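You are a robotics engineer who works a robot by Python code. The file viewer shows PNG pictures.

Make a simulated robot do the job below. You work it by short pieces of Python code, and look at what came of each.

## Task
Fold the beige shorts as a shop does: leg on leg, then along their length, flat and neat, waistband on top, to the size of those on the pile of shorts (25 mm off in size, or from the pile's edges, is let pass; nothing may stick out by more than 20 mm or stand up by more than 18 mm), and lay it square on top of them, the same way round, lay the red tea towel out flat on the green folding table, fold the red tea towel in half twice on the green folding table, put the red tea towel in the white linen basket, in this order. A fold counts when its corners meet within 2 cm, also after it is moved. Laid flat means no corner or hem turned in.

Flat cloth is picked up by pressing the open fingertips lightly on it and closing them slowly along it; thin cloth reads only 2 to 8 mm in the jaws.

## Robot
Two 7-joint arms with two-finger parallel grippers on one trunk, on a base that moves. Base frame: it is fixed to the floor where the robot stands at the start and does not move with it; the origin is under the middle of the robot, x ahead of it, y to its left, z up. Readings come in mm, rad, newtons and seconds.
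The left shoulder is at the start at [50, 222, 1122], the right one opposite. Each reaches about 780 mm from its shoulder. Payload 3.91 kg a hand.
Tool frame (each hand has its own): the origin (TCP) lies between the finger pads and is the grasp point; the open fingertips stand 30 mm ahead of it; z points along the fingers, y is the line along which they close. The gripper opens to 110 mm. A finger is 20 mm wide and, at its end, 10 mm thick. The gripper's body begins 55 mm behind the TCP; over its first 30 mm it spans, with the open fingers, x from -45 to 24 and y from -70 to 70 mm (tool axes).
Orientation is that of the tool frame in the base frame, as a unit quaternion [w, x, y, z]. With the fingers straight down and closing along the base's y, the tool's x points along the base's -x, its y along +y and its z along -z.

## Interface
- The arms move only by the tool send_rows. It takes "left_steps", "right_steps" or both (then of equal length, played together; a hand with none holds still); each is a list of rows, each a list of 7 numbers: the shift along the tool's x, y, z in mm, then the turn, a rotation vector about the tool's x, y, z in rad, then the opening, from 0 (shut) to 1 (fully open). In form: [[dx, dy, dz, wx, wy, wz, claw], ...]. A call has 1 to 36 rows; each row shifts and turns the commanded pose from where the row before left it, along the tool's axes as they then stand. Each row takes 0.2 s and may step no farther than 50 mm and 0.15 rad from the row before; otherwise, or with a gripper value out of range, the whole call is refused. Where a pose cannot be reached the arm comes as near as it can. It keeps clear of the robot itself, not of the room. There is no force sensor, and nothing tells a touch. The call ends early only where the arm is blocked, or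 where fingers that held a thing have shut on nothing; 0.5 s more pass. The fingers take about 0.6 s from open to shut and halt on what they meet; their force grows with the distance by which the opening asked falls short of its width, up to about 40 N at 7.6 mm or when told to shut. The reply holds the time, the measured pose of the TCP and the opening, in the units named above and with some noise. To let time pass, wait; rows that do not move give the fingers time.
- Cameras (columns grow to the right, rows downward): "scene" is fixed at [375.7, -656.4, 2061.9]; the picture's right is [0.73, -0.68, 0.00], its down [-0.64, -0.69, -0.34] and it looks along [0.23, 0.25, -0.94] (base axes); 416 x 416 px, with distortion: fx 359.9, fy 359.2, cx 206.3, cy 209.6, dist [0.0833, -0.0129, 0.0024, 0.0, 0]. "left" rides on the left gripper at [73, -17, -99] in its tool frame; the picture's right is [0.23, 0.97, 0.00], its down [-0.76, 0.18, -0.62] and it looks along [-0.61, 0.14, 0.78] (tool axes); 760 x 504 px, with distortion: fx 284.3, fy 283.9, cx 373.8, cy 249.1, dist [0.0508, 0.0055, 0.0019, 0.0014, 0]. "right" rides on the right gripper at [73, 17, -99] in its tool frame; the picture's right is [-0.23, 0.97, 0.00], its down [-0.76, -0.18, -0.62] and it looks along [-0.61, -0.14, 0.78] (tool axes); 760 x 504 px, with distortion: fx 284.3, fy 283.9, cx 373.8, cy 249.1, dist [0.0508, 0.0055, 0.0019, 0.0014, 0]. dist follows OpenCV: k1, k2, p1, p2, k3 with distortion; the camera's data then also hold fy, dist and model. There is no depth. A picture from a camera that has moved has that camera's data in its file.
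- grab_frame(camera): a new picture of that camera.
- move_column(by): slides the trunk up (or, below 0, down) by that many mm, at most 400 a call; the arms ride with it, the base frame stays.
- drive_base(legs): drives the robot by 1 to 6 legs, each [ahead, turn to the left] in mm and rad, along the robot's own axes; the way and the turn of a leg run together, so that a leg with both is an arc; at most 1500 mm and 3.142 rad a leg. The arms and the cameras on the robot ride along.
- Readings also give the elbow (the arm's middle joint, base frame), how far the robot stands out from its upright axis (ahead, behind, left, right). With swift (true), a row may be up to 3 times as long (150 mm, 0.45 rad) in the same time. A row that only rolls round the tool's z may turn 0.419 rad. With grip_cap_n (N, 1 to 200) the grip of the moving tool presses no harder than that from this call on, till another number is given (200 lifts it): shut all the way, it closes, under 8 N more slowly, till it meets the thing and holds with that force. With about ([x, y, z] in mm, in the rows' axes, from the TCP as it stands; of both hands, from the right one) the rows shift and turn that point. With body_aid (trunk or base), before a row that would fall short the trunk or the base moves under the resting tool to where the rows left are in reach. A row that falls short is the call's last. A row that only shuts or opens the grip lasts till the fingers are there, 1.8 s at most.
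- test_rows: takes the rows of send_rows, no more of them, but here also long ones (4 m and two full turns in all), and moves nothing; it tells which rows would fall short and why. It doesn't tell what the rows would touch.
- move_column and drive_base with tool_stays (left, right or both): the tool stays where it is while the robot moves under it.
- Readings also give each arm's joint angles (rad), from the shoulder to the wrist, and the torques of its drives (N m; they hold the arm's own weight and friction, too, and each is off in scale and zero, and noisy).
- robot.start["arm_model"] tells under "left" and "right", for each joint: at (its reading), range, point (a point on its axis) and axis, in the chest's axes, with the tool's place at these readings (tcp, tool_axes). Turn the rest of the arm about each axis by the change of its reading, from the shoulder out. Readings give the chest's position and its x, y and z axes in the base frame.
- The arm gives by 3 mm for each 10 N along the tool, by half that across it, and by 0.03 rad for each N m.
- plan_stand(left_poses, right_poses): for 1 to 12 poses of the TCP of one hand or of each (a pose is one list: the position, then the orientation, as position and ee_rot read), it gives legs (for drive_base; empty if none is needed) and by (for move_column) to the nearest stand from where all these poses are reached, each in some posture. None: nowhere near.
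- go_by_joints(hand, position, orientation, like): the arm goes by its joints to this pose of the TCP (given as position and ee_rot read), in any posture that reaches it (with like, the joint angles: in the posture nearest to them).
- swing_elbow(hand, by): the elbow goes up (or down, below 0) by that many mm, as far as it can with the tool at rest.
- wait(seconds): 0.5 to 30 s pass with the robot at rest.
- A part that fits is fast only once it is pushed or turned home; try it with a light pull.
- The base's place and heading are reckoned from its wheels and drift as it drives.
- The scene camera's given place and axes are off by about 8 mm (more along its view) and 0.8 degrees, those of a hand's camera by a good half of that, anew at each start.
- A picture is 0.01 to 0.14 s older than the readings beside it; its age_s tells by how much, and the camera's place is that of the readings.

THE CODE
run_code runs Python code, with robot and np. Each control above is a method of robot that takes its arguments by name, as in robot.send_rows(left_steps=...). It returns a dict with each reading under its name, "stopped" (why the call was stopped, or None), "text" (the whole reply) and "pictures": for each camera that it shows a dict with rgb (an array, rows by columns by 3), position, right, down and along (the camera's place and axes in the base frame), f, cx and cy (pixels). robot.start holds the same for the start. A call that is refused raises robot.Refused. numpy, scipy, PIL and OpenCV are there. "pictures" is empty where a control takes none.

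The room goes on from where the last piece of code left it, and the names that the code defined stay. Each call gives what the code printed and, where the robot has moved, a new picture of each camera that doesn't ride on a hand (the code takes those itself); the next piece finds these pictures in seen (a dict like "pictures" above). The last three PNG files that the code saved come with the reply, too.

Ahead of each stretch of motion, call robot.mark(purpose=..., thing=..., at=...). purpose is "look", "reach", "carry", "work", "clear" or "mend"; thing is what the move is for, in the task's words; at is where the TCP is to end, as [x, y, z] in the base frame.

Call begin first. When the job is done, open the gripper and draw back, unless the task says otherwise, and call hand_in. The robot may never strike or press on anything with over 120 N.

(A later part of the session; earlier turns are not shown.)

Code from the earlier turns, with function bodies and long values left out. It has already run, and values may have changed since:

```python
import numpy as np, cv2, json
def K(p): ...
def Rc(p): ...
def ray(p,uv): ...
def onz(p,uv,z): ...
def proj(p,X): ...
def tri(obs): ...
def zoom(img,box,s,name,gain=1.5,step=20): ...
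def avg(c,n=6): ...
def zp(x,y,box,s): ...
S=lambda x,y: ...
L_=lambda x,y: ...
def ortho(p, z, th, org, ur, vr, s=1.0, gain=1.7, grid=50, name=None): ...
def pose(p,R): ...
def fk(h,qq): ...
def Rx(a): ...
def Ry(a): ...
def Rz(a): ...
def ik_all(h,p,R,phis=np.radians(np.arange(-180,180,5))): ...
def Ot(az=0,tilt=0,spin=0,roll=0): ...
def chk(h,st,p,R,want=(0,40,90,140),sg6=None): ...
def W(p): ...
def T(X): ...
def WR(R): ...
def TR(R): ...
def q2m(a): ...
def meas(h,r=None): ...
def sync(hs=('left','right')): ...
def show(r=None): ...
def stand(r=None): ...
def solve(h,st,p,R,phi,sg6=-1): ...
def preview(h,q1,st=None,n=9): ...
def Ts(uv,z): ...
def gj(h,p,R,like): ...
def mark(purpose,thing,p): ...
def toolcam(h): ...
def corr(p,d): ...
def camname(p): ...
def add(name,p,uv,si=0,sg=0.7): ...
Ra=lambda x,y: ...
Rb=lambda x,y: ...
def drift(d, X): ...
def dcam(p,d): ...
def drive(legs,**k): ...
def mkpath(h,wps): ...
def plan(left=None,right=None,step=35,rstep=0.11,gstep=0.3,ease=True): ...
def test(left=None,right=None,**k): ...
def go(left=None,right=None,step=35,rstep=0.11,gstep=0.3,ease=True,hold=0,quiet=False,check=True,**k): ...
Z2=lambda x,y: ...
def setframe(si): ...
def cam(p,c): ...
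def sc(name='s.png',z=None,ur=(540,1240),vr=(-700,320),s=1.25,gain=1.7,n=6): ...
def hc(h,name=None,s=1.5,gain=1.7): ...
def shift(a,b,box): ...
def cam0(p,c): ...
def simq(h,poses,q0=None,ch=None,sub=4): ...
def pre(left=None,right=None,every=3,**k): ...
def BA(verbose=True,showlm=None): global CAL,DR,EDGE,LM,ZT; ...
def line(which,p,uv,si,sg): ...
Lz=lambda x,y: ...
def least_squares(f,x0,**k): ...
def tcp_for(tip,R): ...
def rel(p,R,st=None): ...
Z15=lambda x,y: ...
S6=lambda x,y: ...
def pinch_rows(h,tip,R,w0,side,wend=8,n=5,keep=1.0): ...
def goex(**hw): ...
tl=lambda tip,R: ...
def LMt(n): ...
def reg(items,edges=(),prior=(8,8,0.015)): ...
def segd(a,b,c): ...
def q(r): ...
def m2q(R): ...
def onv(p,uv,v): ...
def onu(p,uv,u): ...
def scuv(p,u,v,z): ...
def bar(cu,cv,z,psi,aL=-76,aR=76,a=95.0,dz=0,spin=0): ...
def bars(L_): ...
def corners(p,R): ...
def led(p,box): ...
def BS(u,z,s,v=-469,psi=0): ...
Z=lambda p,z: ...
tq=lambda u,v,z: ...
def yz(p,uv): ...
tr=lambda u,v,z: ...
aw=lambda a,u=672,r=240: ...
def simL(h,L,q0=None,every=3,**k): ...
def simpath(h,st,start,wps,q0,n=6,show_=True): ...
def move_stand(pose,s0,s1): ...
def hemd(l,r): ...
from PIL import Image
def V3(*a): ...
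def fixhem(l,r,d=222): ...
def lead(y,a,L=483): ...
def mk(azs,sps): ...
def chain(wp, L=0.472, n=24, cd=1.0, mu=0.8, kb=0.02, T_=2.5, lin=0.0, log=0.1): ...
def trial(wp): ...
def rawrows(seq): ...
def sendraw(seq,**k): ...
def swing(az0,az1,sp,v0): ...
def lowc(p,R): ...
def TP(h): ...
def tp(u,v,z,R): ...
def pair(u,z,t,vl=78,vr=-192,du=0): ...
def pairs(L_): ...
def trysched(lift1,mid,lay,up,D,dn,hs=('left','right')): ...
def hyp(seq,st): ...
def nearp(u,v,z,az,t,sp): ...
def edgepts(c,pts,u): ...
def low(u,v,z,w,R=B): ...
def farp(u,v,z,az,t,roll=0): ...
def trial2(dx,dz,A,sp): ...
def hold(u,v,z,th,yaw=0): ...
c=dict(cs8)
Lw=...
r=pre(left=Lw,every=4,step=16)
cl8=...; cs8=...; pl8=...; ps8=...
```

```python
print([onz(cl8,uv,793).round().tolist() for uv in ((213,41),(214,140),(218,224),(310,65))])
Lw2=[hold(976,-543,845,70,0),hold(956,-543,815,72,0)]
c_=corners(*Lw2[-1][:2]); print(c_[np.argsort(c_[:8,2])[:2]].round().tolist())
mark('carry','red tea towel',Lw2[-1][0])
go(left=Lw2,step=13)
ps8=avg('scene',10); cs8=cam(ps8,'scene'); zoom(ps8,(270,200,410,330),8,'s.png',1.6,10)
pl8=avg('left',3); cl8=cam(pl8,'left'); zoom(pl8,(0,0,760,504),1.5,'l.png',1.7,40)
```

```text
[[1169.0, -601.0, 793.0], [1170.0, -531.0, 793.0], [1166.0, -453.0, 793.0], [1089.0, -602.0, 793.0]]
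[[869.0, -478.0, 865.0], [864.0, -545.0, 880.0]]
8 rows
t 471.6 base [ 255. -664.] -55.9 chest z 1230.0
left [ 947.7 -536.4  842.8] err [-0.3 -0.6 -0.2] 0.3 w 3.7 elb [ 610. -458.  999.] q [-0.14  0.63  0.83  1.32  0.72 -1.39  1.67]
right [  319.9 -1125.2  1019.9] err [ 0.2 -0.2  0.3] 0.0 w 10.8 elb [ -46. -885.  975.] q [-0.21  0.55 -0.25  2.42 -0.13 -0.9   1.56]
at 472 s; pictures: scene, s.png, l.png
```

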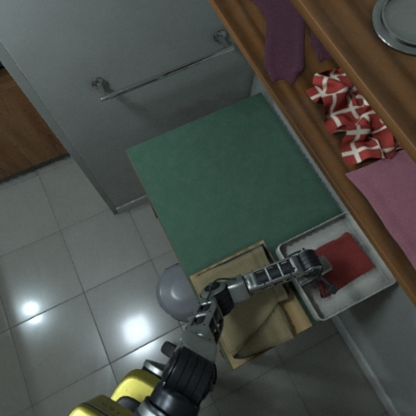

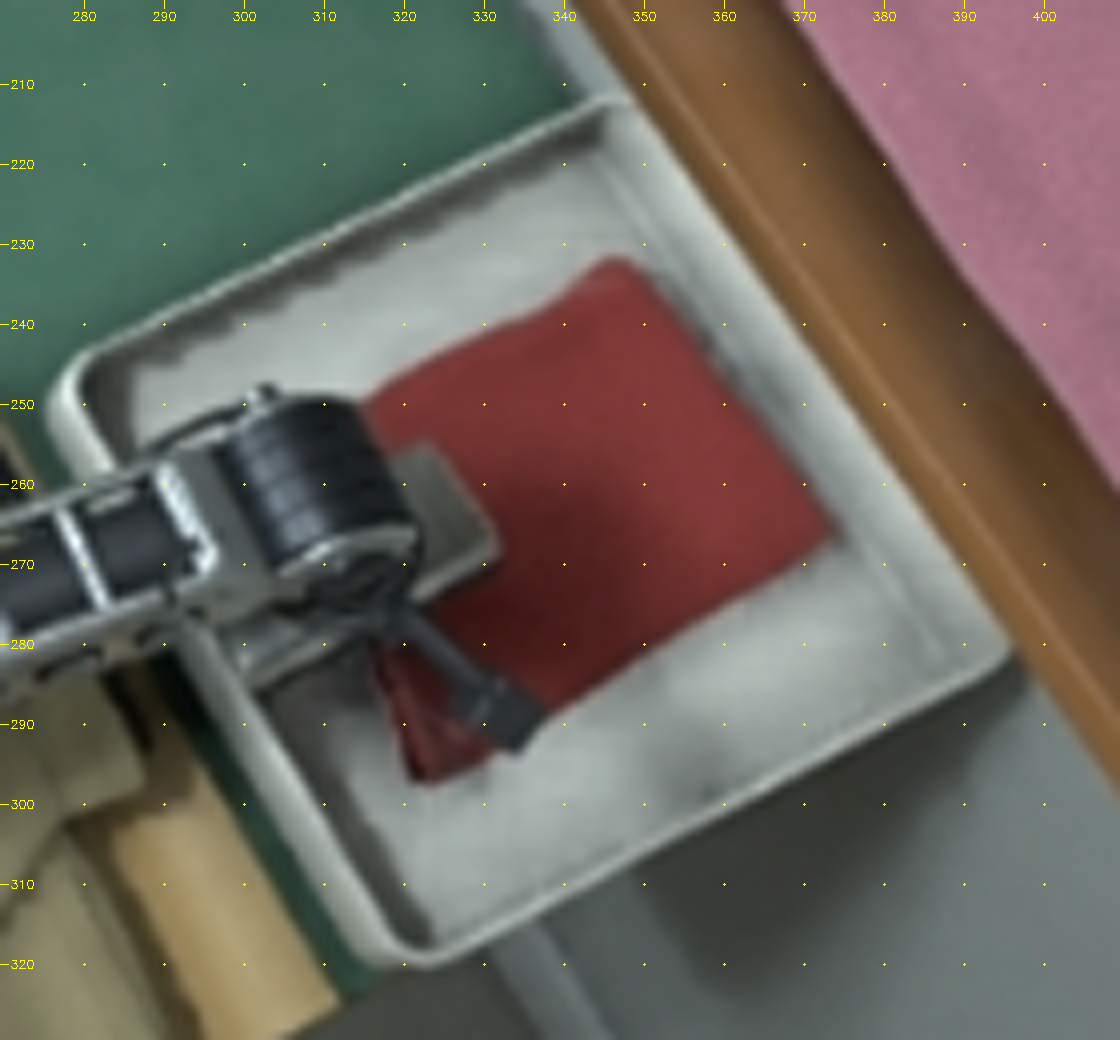

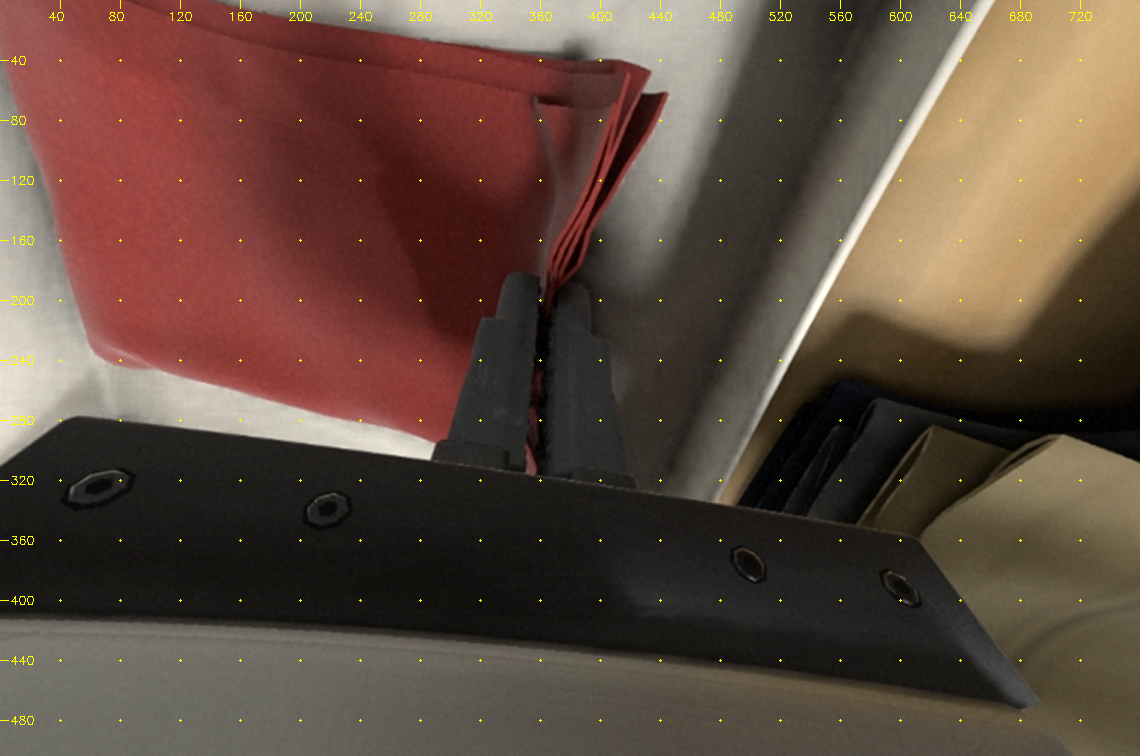

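```python
x=hold(953,-543,814,72,0)
mark('clear','red tea towel',hold(950,-543,885,70,0)[0])
go(left=[(x[0],x[1],28/110)],gstep=0.12,hold=1,quiet=True)
a,b=hold(948,-543,842,72,0),hold(950,-543,885,70,0)
go(left=[(a[0],a[1],28/110),(b[0],b[1],0.4)],step=14)
ps8=avg('scene',10); cs8=cam(ps8,'scene'); zoom(ps8,(270,200,410,330),8,'s.png',1.6,10)
pl9=avg('left',5); cl9=cam(pl9,'left'); zoom(pl9,(0,0,760,504),1.5,'l.png',1.7,40)
```

```text
7 rows
t 474.8 base [ 255. -664.] -55.9 chest z 1230.0
left [ 941.4 -536.4  913.2] err [ 0.4 -0.7  0.5] 0.2 w 42.4 elb [ 612. -446. 1007.] q [-0.18  0.66  0.92  1.52  0.75 -1.56  1.75]
right [  319.9 -1125.2  1019.9] err [ 0.2 -0.2  0.3] 0.0 w 10.8 elb [ -46. -885.  975.] q [-0.21  0.55 -0.25  2.42 -0.13 -0.9   1.56]
at 475 s; pictures: scene, s.png, l.png
```

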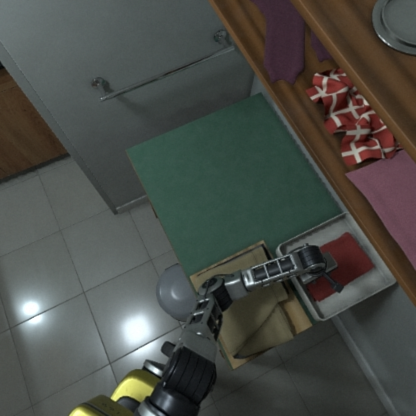

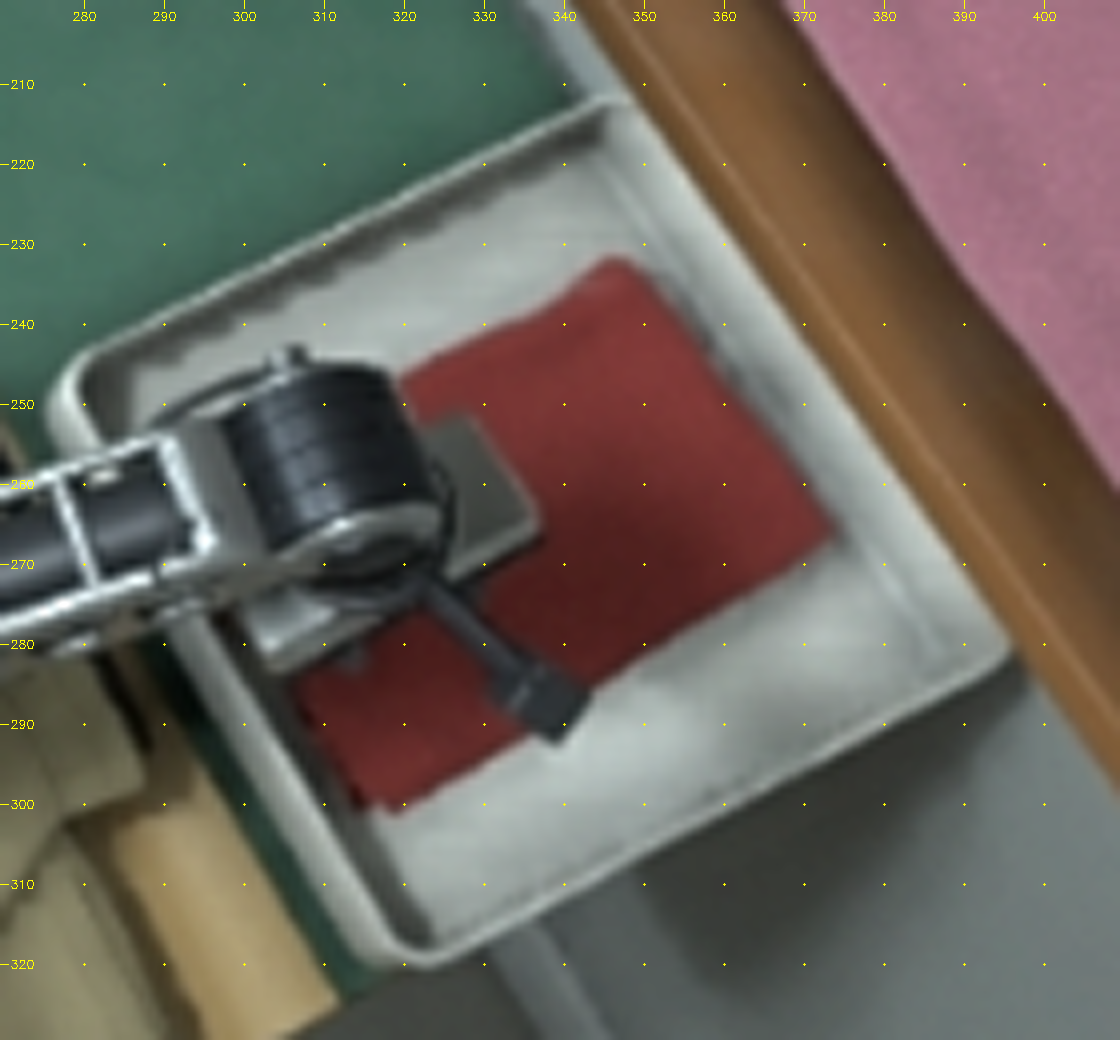

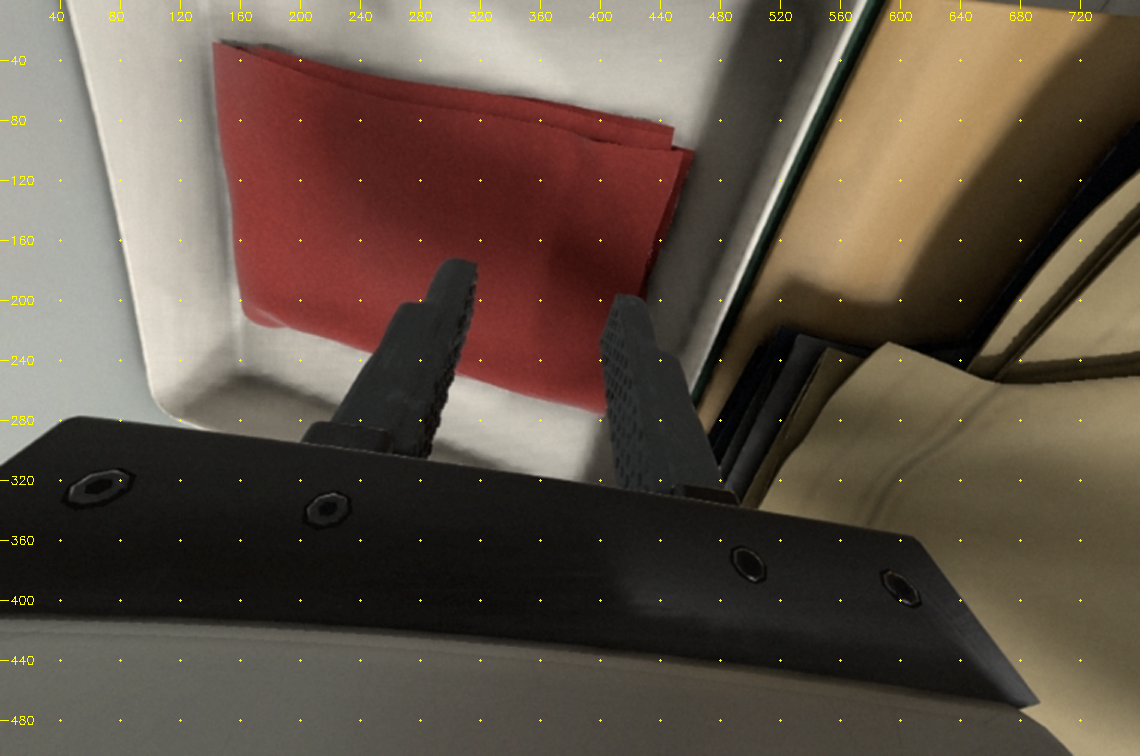

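```python
pl9=avg('left',12); cl9=cam(pl9,'left'); zoom(pl9,(390,60,490,180),10,'l.png',3.0,10); zoom(pl9,(125,10,245,80),9,'l2.png',2.4,10)
print(cl9['position'].round())
for uv in ((449,85),(447,98),(455,100),(462,101)): print(uv,[onz(cl9,uv,z).round(1).tolist() for z in (785,792)])
```

```text
[ 917. -583. 1014.]
(449, 85) [[931.7, -612.0, 785.0], [931.3, -611.1, 792.0]]
(447, 98) [[930.5, -604.5, 785.0], [930.1, -603.8, 792.0]]
(455, 100) [[924.9, -604.3, 785.0], [924.7, -603.6, 792.0]]
(462, 101) [[920.2, -604.6, 785.0], [920.1, -603.9, 792.0]]
at 475 s; pictures: l.png, l2.png
```

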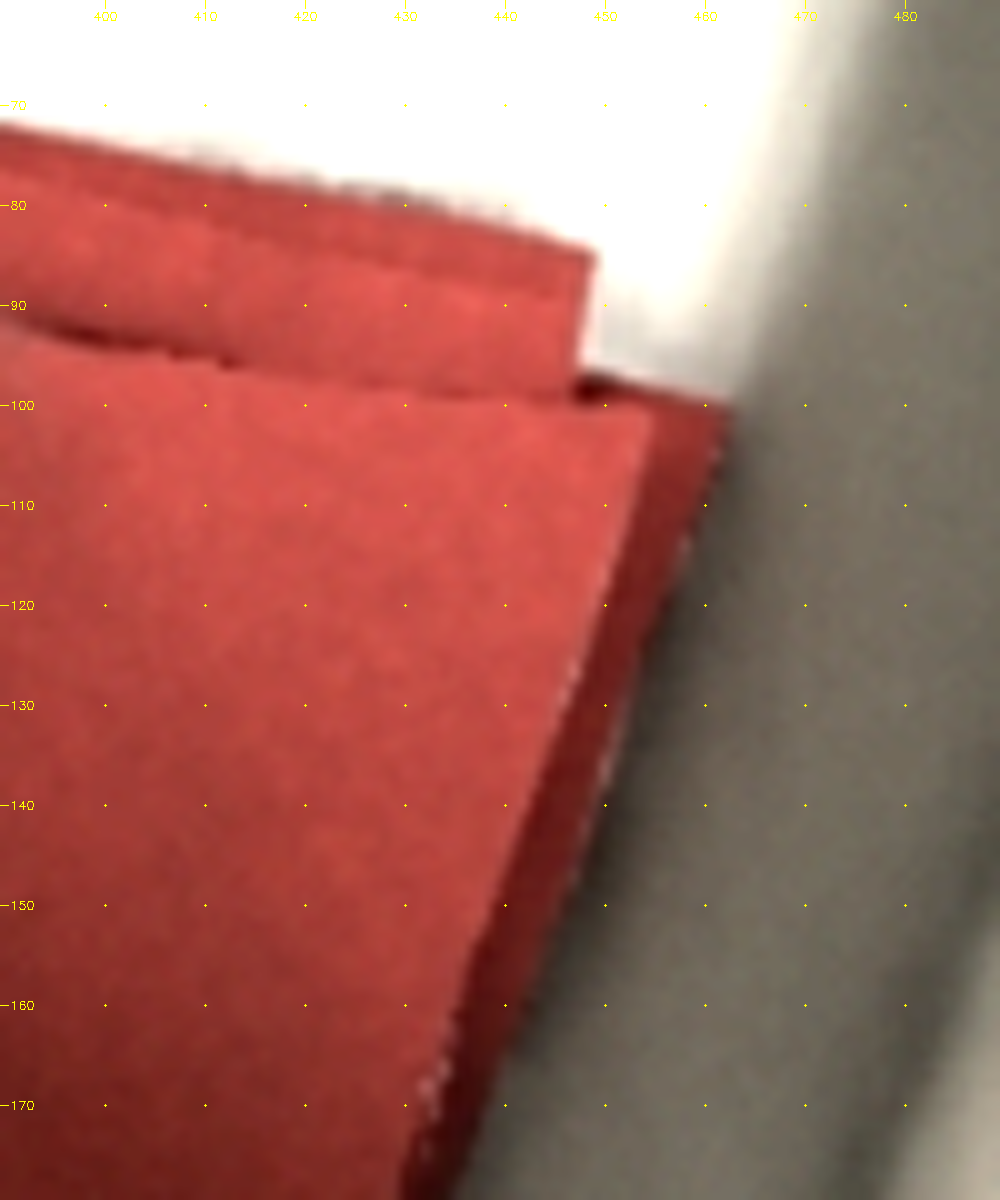

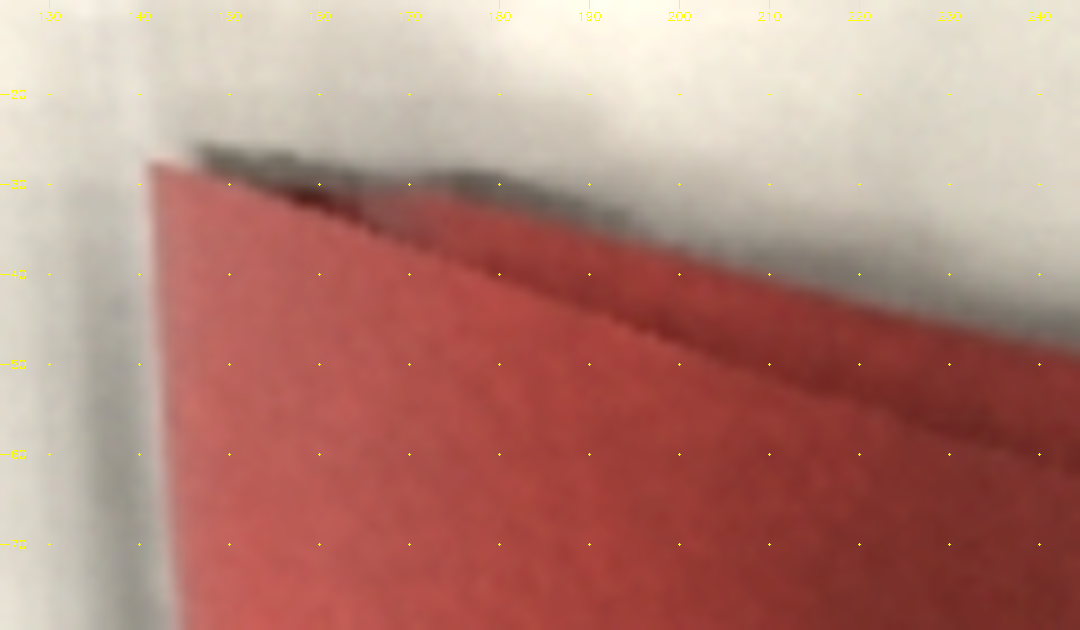

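```python
for n,uv,zs in (('top',(141.5,27.5),(792,797,802,807)),('bot',(165,31),(785,789,793)),('bot2',(155,31),(785,789,793))): print(n,[onz(cl9,uv,z).round().tolist() for z in zs])
x=hold(1006,-543,882,68,1); pt,Rt=TP('left')
old=dict(cl9); Mrel=x[1]@Rt.T
old['position']=x[0]+Mrel@(cl9['position']-pt)
for k in ('right','down','along'): old[k]=Mrel@np.array(cl9[k])
print('top tri',tri([(cl9,(141.5,27.5)),(old,(213,41))]))
ps9=avg('scene',24); zoom(ps9,(350,245,390,285),22,'s.png',2.2,5)
c=dict(cam(ps9,'scene')); c['position']=c['position']+np.array([-1,-15,0.])
print('top w scene',tri([(cl9,(141.5,27.5)),(c,(374,266.5))]))
zoom(pl9,(130,15,200,55),16,'l2.png',2.2,5)
```

```text
top [[1169.0, -602.0, 792.0], [1163.0, -601.0, 797.0], [1158.0, -601.0, 802.0], [1152.0, -601.0, 807.0]]
bot [[1156.0, -604.0, 785.0], [1152.0, -604.0, 789.0], [1148.0, -604.0, 793.0]]
bot2 [[1165.0, -603.0, 785.0], [1161.0, -602.0, 789.0], [1156.0, -602.0, 793.0]]
top tri (array([1179.92 , -603.095,  782.483]), [0.4, 0.4])
top w scene (array([1182.107, -600.784,  780.636]), [2.0, 2.0])
at 475 s; pictures: s.png, l2.png
```

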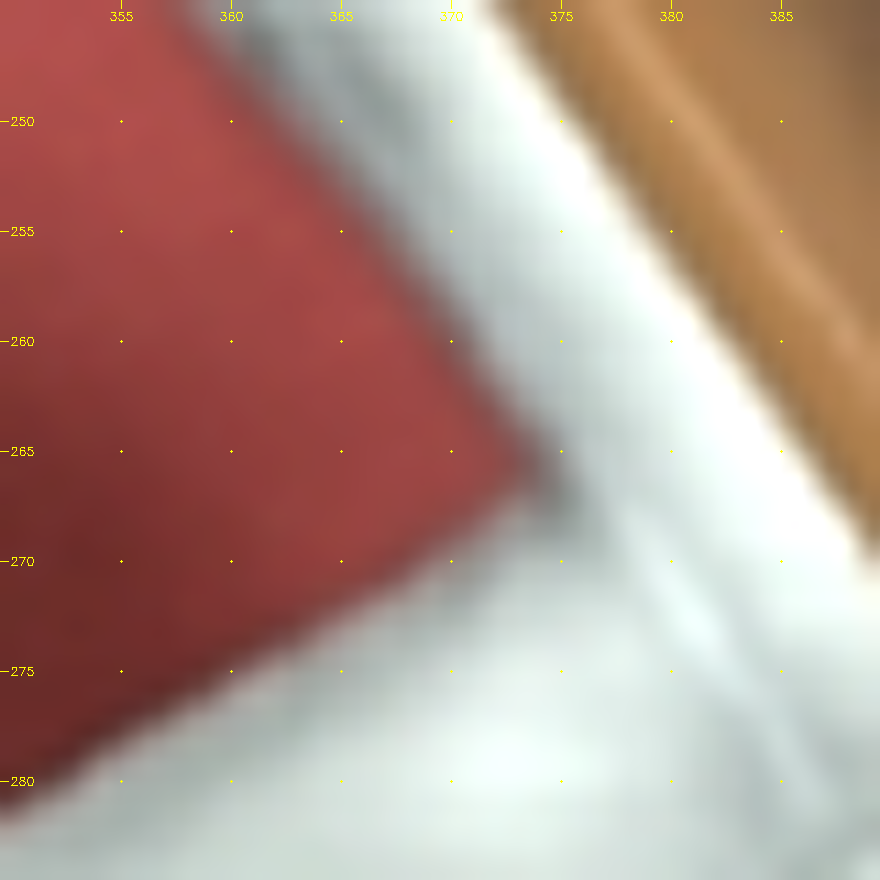

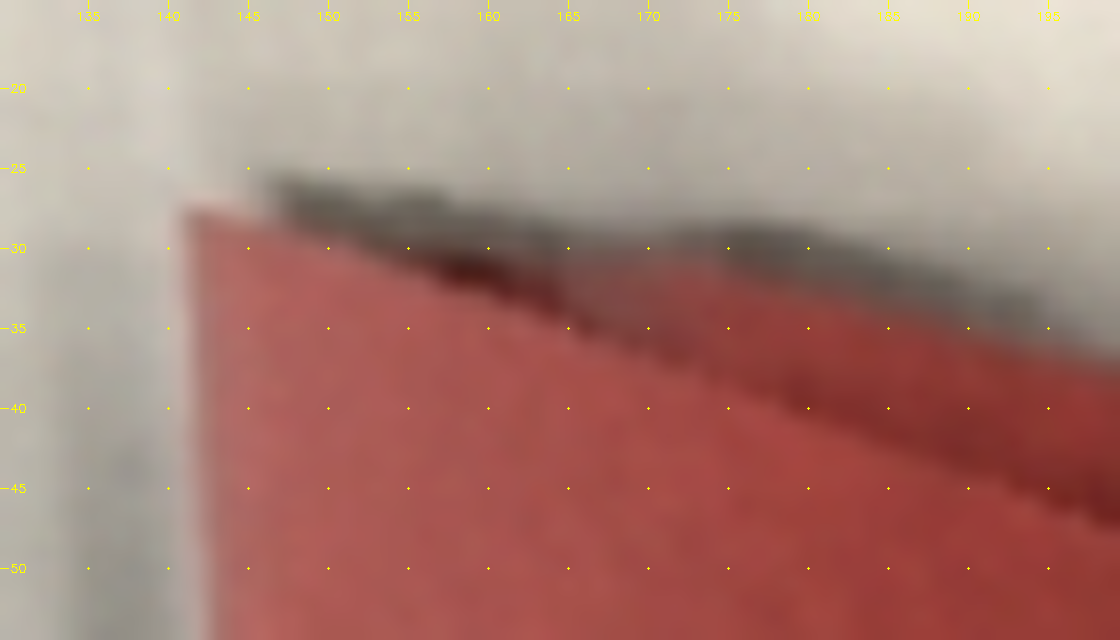

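```python
def camat(p_,R_):
    c=dict(cl9); pt,Rt=TP('left'); M=R_@Rt.T; c['position']=p_+M@(cl9['position']-pt)
    for k in ('right','down','along'): c[k]=M@np.array(cl9[k])
    return c
def rolled(u,v,z,th,ro):
    R=Rx(np.radians(ro))@hold(0,0,0,th)[1]; return (tp(u,v,z,R),R,0.6)
for args in ((1100,-665,885,58,25),(1110,-680,880,55,32),(1080,-680,885,58,30)):
    x=rolled(*args); c=camat(*x[:2]); tg=np.array([[1170,-603,790.],[925,-605,790.]]); d=tg[0]-c['position']
    print(args,c['position'].round(),proj(c,tg).round().tolist(),'cross v',(c['position']+d*(838-c['position'][2])/d[2]).round(),'low',corners(*x[:2])[:,2].min().round(),'maxu',corners(*x[:2])[:,0].max().round())
    test(left=[x])
```

```text
(1100, -665, 885, 58, 25) [1041. -751.  976.] [[351.0, 181.0], [702.0, 291.0]] cross v [1137. -641.  838.] low 876.0 maxu 1125.0
7 rows: every row is in reach
(1110, -680, 880, 55, 32) [1045. -775.  957.] [[370.0, 187.0], [746.0, 310.0]] cross v [1134. -652.  838.] low 870.0 maxu 1130.0
8 rows: every row is in reach
(1080, -680, 885, 58, 30) [1021. -774.  968.] [[338.0, 177.0], [648.0, 276.0]] cross v [1130. -649.  838.] low 875.0 maxu 1105.0
7 rows: every row is in reach
at 475 s; pictures: scene
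```

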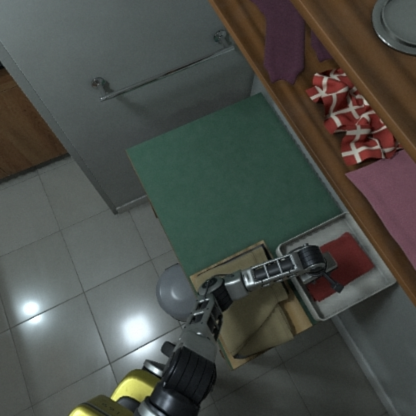

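```python
x=rolled(1105,-660,895,60,27); x=(x[0],x[1],0.7)
mark('look','red tea towel',x[0])
go(left=[x],step=30)
pl10=avg('left',12); cl10=cam(pl10,'left'); print(cl10['position'].round(),proj(cl10,np.array([[1175,-603,788.]])).round())
zoom(pl10,(0,0,760,504),1.5,'l.png',1.7,40); zoom(pl10,(300,130,460,230),7.5,'l2.png',2.2,10)
```

```text
8 rows
t 477.7 base [ 255. -664.] -55.9 chest z 1230.0
left [1091.5 -664.9  921.6] err [0.2 0.3 0.4] 0.2 w 77.4 elb [ 733. -602. 1101.] q [ 0.83  0.77 -0.02  0.6   0.15 -1.22  1.82]
right [  319.9 -1125.2  1019.9] err [ 0.2 -0.2  0.3] 0.0 w 10.8 elb [ -46. -885.  975.] q [-0.21  0.55 -0.25  2.42 -0.13 -0.9   1.56]
[1050. -750.  985.] [[354. 162.]]
at 478 s; pictures: scene, l.png, l2.png
```

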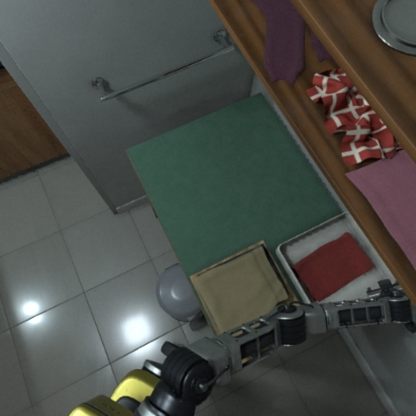

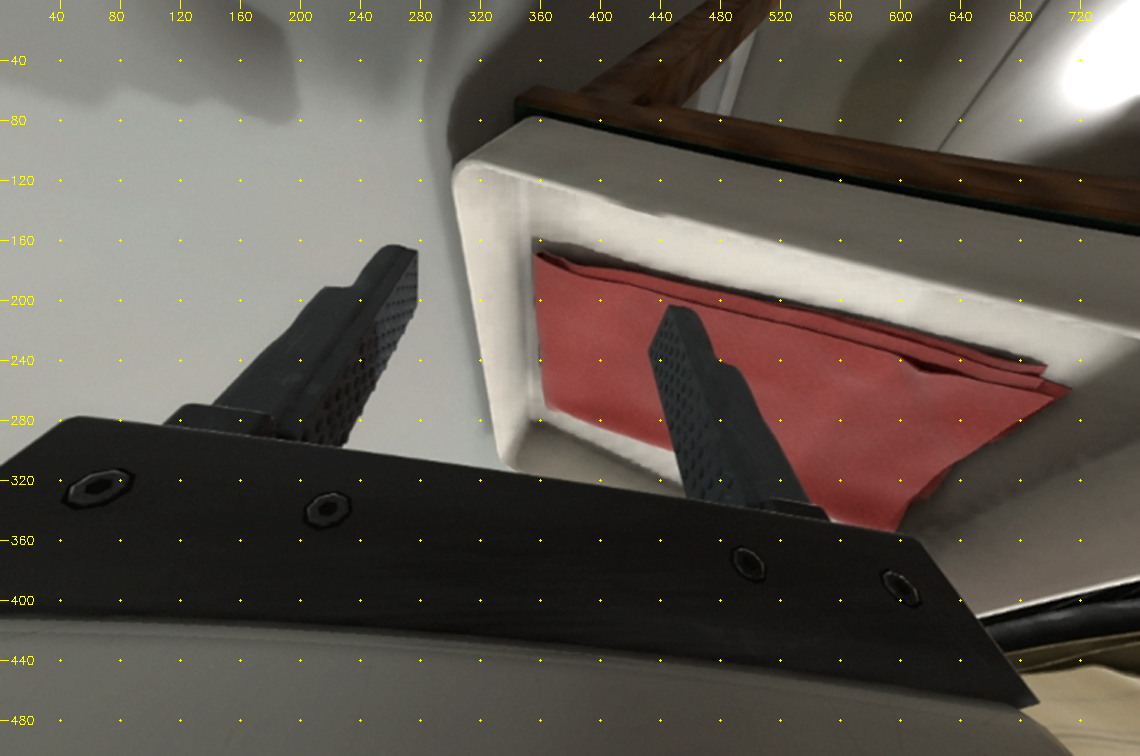

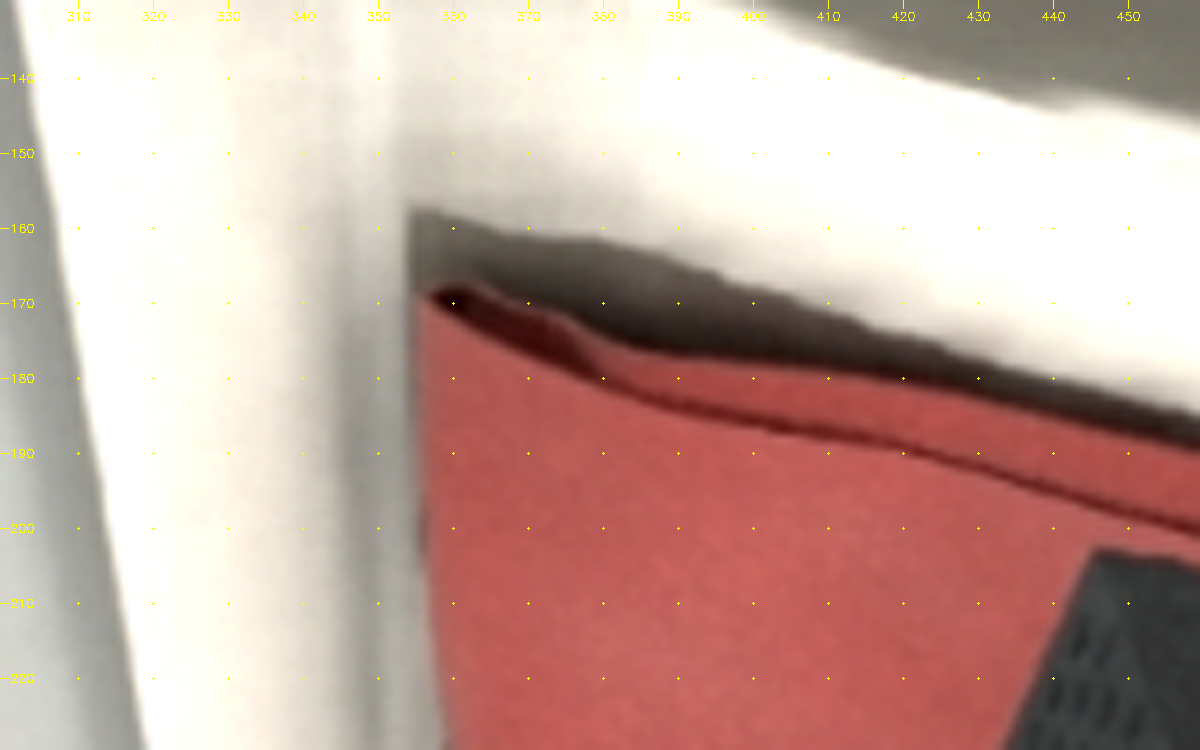

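```python
from scipy.spatial import cKDTree
def curve3(ca,pa,cb,pb):
    pb=np.array(pb,float); t=np.linspace(0,len(pb)-1,600); pbd=np.c_[np.interp(t,range(len(pb)),pb[:,0]),np.interp(t,range(len(pb)),pb[:,1])]; tr=cKDTree(pbd); out=[]
    for uv in pa:
        zs=np.arange(770,830,0.25); X=np.array([onz(ca,uv,z) for z in zs]); d,_=tr.query(proj(cb,X)); k=d.argmin(); out.append((X[k].round().tolist(),round(float(d[k]),1)))
    return out
zoom(pl10,(440,170,730,290),4.2,'l2.png',2.2,10); zoom(pl9,(130,15,470,115),3.6,'l.png',2.2,10)
print('top crease',tri([(cl9,(141.5,27.5)),(cl10,(356,169))]))
print('2nd',curve3(cl9,[(157,31),(165,31),(172,31),(185,34),(200,38),(220,43.5),(240,48.5)],cl10,[(358,168),(363,167),(368,170),(375,172),(381,175.5),(390,177),(405,178),(420,180),(440,185),(460,190),(500,198)]))
print('top',curve3(cl9,[(150,30),(165,35),(180,40),(200,47.5),(220,55),(240,61)],cl10,[(356,169),(365,174),(378,180),(390,184),(405,187),(420,189.5),(440,195),(460,201),(500,210)]))
print('near',tri([(cl9,(455,100)),(cl10,(702,263))]),tri([(cl9,(449,85)),(cl10,(698,244))]),tri([(cl9,(462,100)),(cl10,(714,259))]),tri([(cl9,(448.5,89)),(cl10,(693,251))]))
```

```text
top crease (array([1168.618, -601.403,  793.582]), [1.0, 1.0])
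2nd [([1156.0, -602.0, 792.0], 0.1), ([1146.0, -603.0, 795.0], 0.1), ([1139.0, -604.0, 796.0], 0.1), ([1130.0, -605.0, 794.0], 0.1), ([1120.0, -605.0, 791.0], 0.1), ([1106.0, -605.0, 788.0], 0.1), ([1090.0, -605.0, 788.0], 0.1)]
top [([1155.0, -601.0, 798.0], 0.1), ([1142.0, -601.0, 799.0], 0.1), ([1130.0, -600.0, 798.0], 0.1), ([1117.0, -599.0, 795.0], 0.1), ([1104.0, -598.0, 791.0], 0.1), ([1088.0, -597.0, 790.0], 0.1)]
near (array([ 925.542, -603.356,  788.847]), [0.9, 0.9]) (array([ 932.431, -611.774,  783.3  ]), [0.8, 0.8]) (array([ 920.947, -604.791,  784.136]), [0.7, 0.7]) (array([ 932.286, -608.718,  786.566]), [1.4, 1.4])
at 478 s; pictures: l2.png, l.png
```

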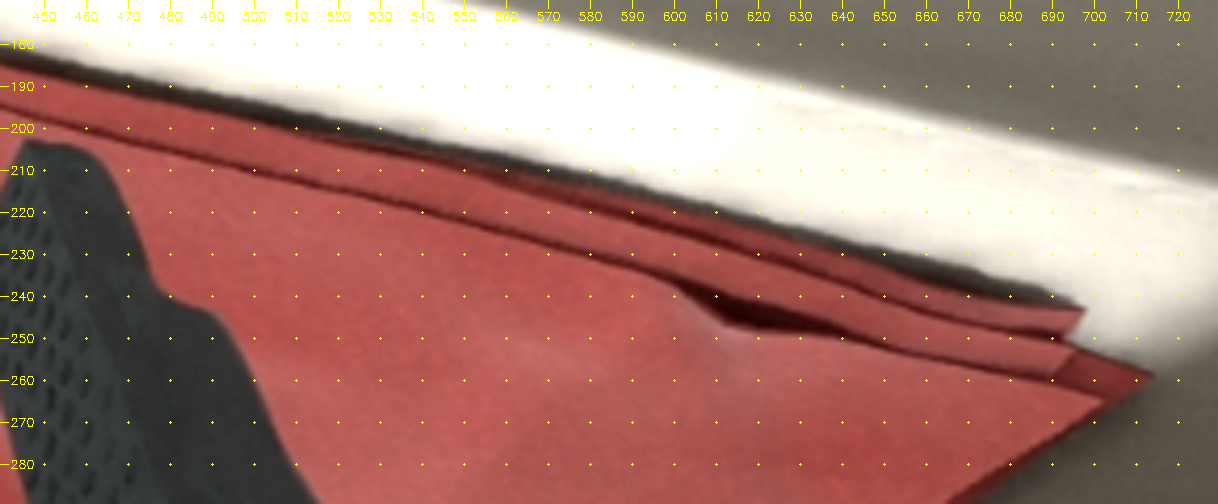

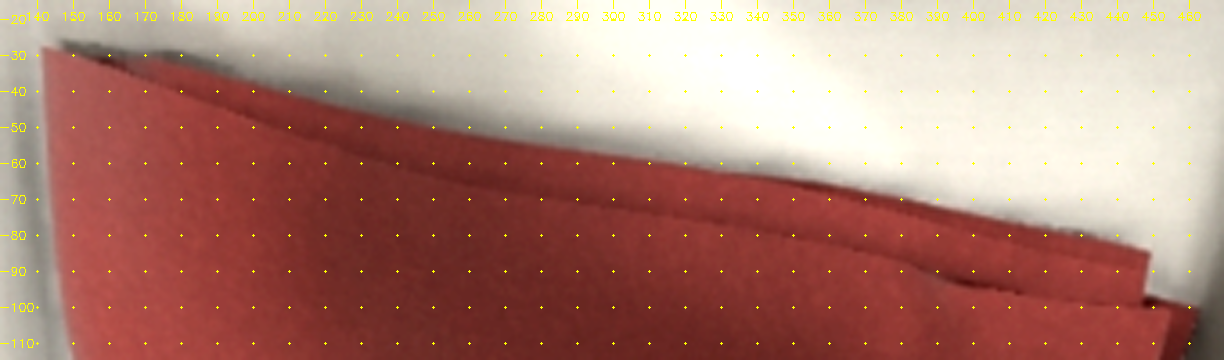

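```python
pl10=avg('left',30); a=pl10['rgb'][150:200,345:445].astype(float)
im=np.clip((a/255)**0.5*420,0,255).astype(np.uint8); Image.fromarray(im).resize((1300,650),Image.BICUBIC).save('l2.png')
rat=(a[...,0]+2)/(a[...,1]+2); Image.fromarray(np.clip((rat-1)*200,0,255).astype(np.uint8)).resize((1300,650),Image.BICUBIC).save('l3.png')
for args in ((1125,-668,872,62,42),(1130,-680,868,60,48),(1135,-690,866,62,52)):
    x=rolled(*args); c=camat(*x[:2]) if False else None
    pt,Rt=TP('left'); c=dict(cl10); M=x[1]@Rt.T; c['position']=x[0]+M@(cl10['position']-pt)
    for k in ('right','down','along'): c[k]=M@np.array(cl10[k])
    tg=np.array([[1142,-590,783.]]); d=tg[0]-c['position']
    pts=np.array([x[0]+x[1]@np.array(k,float) for k in [(a_,b_,30) for a_ in (-10,10) for b_ in (-49,49)]+[(a_,b_,c_) for a_ in (-45,24) for b_ in (-70,70) for c_ in (-55,-100)]])
    print(args,c['position'].round(),proj(c,tg).round().tolist(),'cross',(c['position']+d*(838-c['position'][2])/d[2]).round(),'low',pts[pts[:,2].argmin()].round(),'maxu',pts[:,0].max().round()); test(left=[(x[0],x[1],0.7)])
```

```text
(1125, -668, 872, 62, 42) [1075. -779.  937.] [[402.0, 173.0]] cross [1118. -658.  838.] low [1080. -662.  851.] maxu 1170.0
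4 rows: left hand would fall short: row 2, 3, 4 (row 2: the arm is stretched; short by 6.0 mm and 0.035 rad; no clear posture reaches the last pose from here; it does with the base 100.0 mm ahead and 0.0 to the left and the trunk moved by -150.0; with body_aid the robot looks for a place from which the rows are in reach)
(1130, -680, 868, 60, 48) [1075. -796.  919.] [[415.0, 173.0]] cross [1115. -673.  838.] low [1086. -671.  847.] maxu 1174.0
5 rows: left hand would fall short: row 2, 3, 4, 5 (row 2: joint 4 at its end (1 is at the shoulder); short by 5.0 mm and 0.035 rad; no clear posture reaches the last pose from here; it does with the base 100.0 mm ahead and 0.0 to the left and the trunk moved by -150.0; with body_aid the robot looks for a place from which the rows are in reach)
(1135, -690, 866, 62, 52) [1085. -811.  910.] [[417.0, 172.0]] cross [1117. -685.  838.] low [1090. -680.  847.] maxu 1180.0
5 rows: left hand would fall short: row 2, 3, 4, 5 (row 2: the arm is stretched; short by 10.0 mm and 0.07 rad; no clear posture reaches the last pose from here; it does with the base 100.0 mm ahead and 0.0 to the left and the trunk moved by -150.0; with body_aid the robot looks for a place from which the rows are in reach)
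at 478 s; pictures: scene, l2.png, l3.png
```

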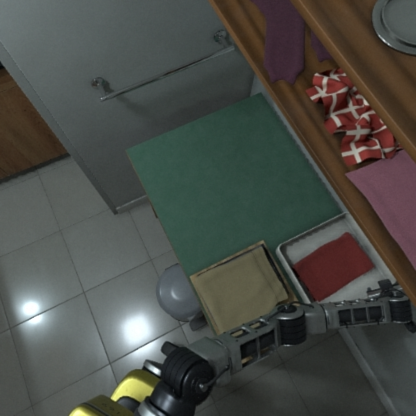

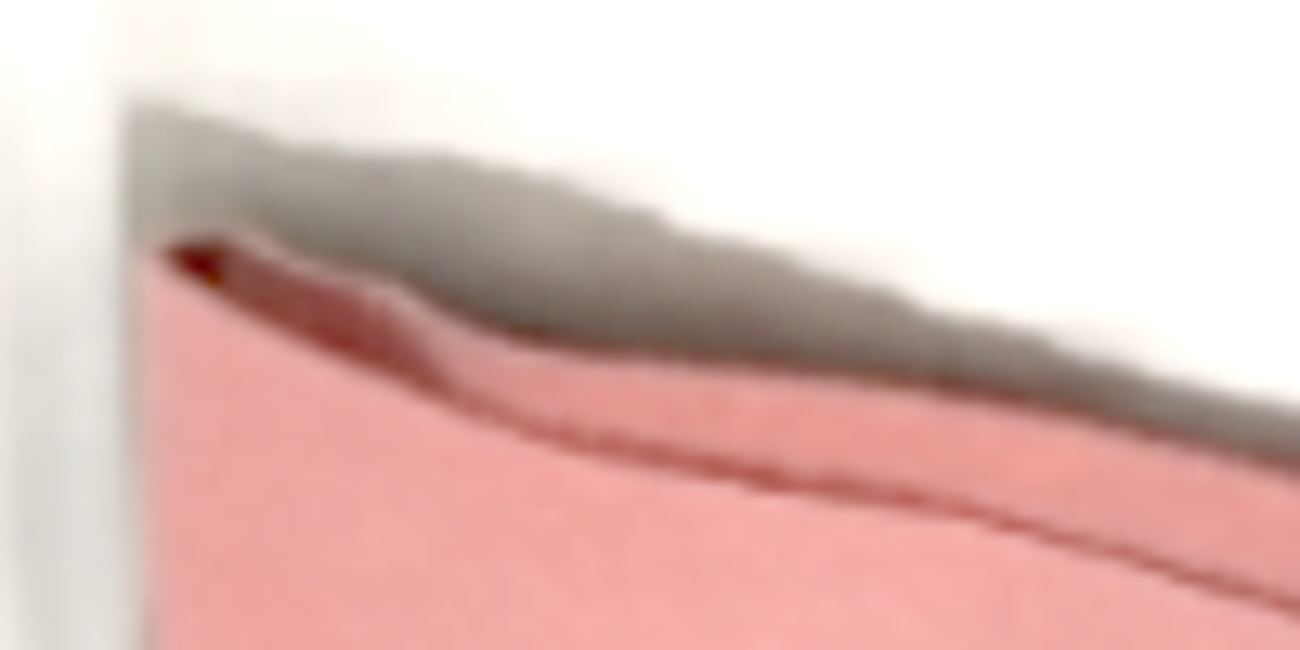

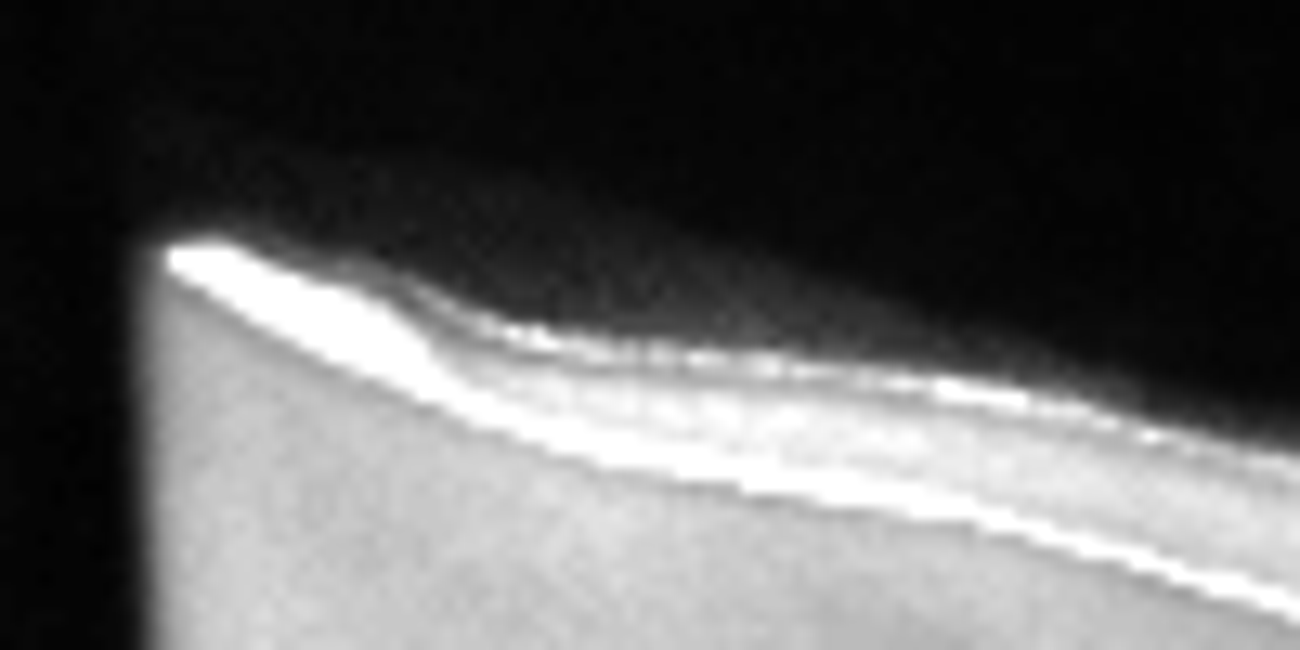

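```python
def camat10(p_,R_):
    pt,Rt=TP('left'); c=dict(cl10); M=R_@Rt.T; c['position']=p_+M@(cl10['position']-pt)
    for k in ('right','down','along'): c[k]=M@np.array(cl10[k])
    return c
def bodypts(x,w=77): return np.array([x[0]+x[1]@np.array(k,float) for k in [(a_,b_,30) for a_ in (-10,10) for b_ in (-w/2-10,w/2+10)]+[(a_,b_,c_) for a_ in (-45,24) for b_ in (-70,70) for c_ in (-55,-100)]])
for args in ((1095,-675,880,55,42),(1085,-680,878,58,44),(1100,-680,880,50,46),(1075,-680,878,62,44)):
    x=rolled(*args); c=camat10(*x[:2]); tg=np.array([[1142,-590,783.]]); d=tg[0]-c['position']; pts=bodypts(x)
    print(args,c['position'].round(),proj(c,tg).round().tolist(),'cross',(c['position']+d*(838-c['position'][2])/d[2]).round(),'low',pts[pts[:,2].argmin()].round()); test(left=[(x[0],x[1],0.7)])
print([onz(cl10,uv,838).round().tolist() for uv in ((400,134),(440,144),(520,164))])
```

```text
(1095, -675, 880, 55, 42) [1030. -782.  939.] [[393.0, 167.0]] cross [1103. -657.  838.] low [1053. -666.  856.]
4 rows: every row is in reach
(1085, -680, 878, 58, 44) [1026. -791.  936.] [[377.0, 163.0]] cross [1100. -662.  838.] low [1042. -671.  856.]
4 rows: every row is in reach
(1100, -680, 880, 50, 46) [1025. -786.  928.] [[414.0, 165.0]] cross [1098. -665.  838.] low [1060. -666.  854.]
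5 rows: every row is in reach
(1075, -680, 878, 62, 44) [1025. -794.  939.] [[357.0, 158.0]] cross [1101. -662.  838.] low [1030. -673.  858.]
4 rows: every row is in reach
[[1111.0, -668.0, 838.0], [1087.0, -668.0, 838.0], [1045.0, -668.0, 838.0]]
at 478 s; pictures: scene
```

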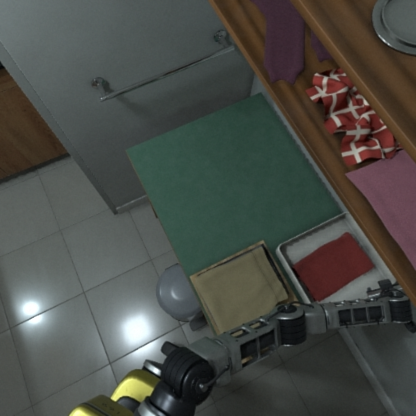

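```python
x=rolled(1100,-681,880,50,46)
mark('look','red tea towel',x[0])
go(left=[(x[0],x[1],0.7)],step=20)
pl11=avg('left',30); cl11=cam(pl11,'left'); c0=proj(cl11,np.array([[1142,-598,786.]]))[0]; print(cl11['position'].round(),c0)
x0,y0=int(c0[0]-45),int(c0[1]-25)
zoom(pl11,(0,0,760,504),1.5,'l.png',1.7,40)
q2=dict(pl11); q2['rgb']=np.clip((pl11['rgb']/255.)**0.55*330,0,255).astype(np.uint8); zoom(q2,(x0,y0,x0+110,y0+55),11,'l2.png',1.0,10)
```

```text
5 rows
t 479.2 base [ 255. -664.] -55.9 chest z 1230.0
left [1081.6 -692.4  902. ] err [-0.5  0.1  0.8] 0.4 w 77.4 elb [ 718. -626. 1080.] q [ 0.79  0.68 -0.23  0.62 -0.13 -1.18  1.96]
right [  320.  -1125.1  1019.9] err [ 0.2 -0.1  0.3] 0.0 w 10.8 elb [ -46. -885.  975.] q [-0.21  0.55 -0.25  2.42 -0.13 -0.9   1.56]
[1024. -787.  928.] [411.092 162.968]
at 479 s; pictures: scene, l.png, l2.png
```

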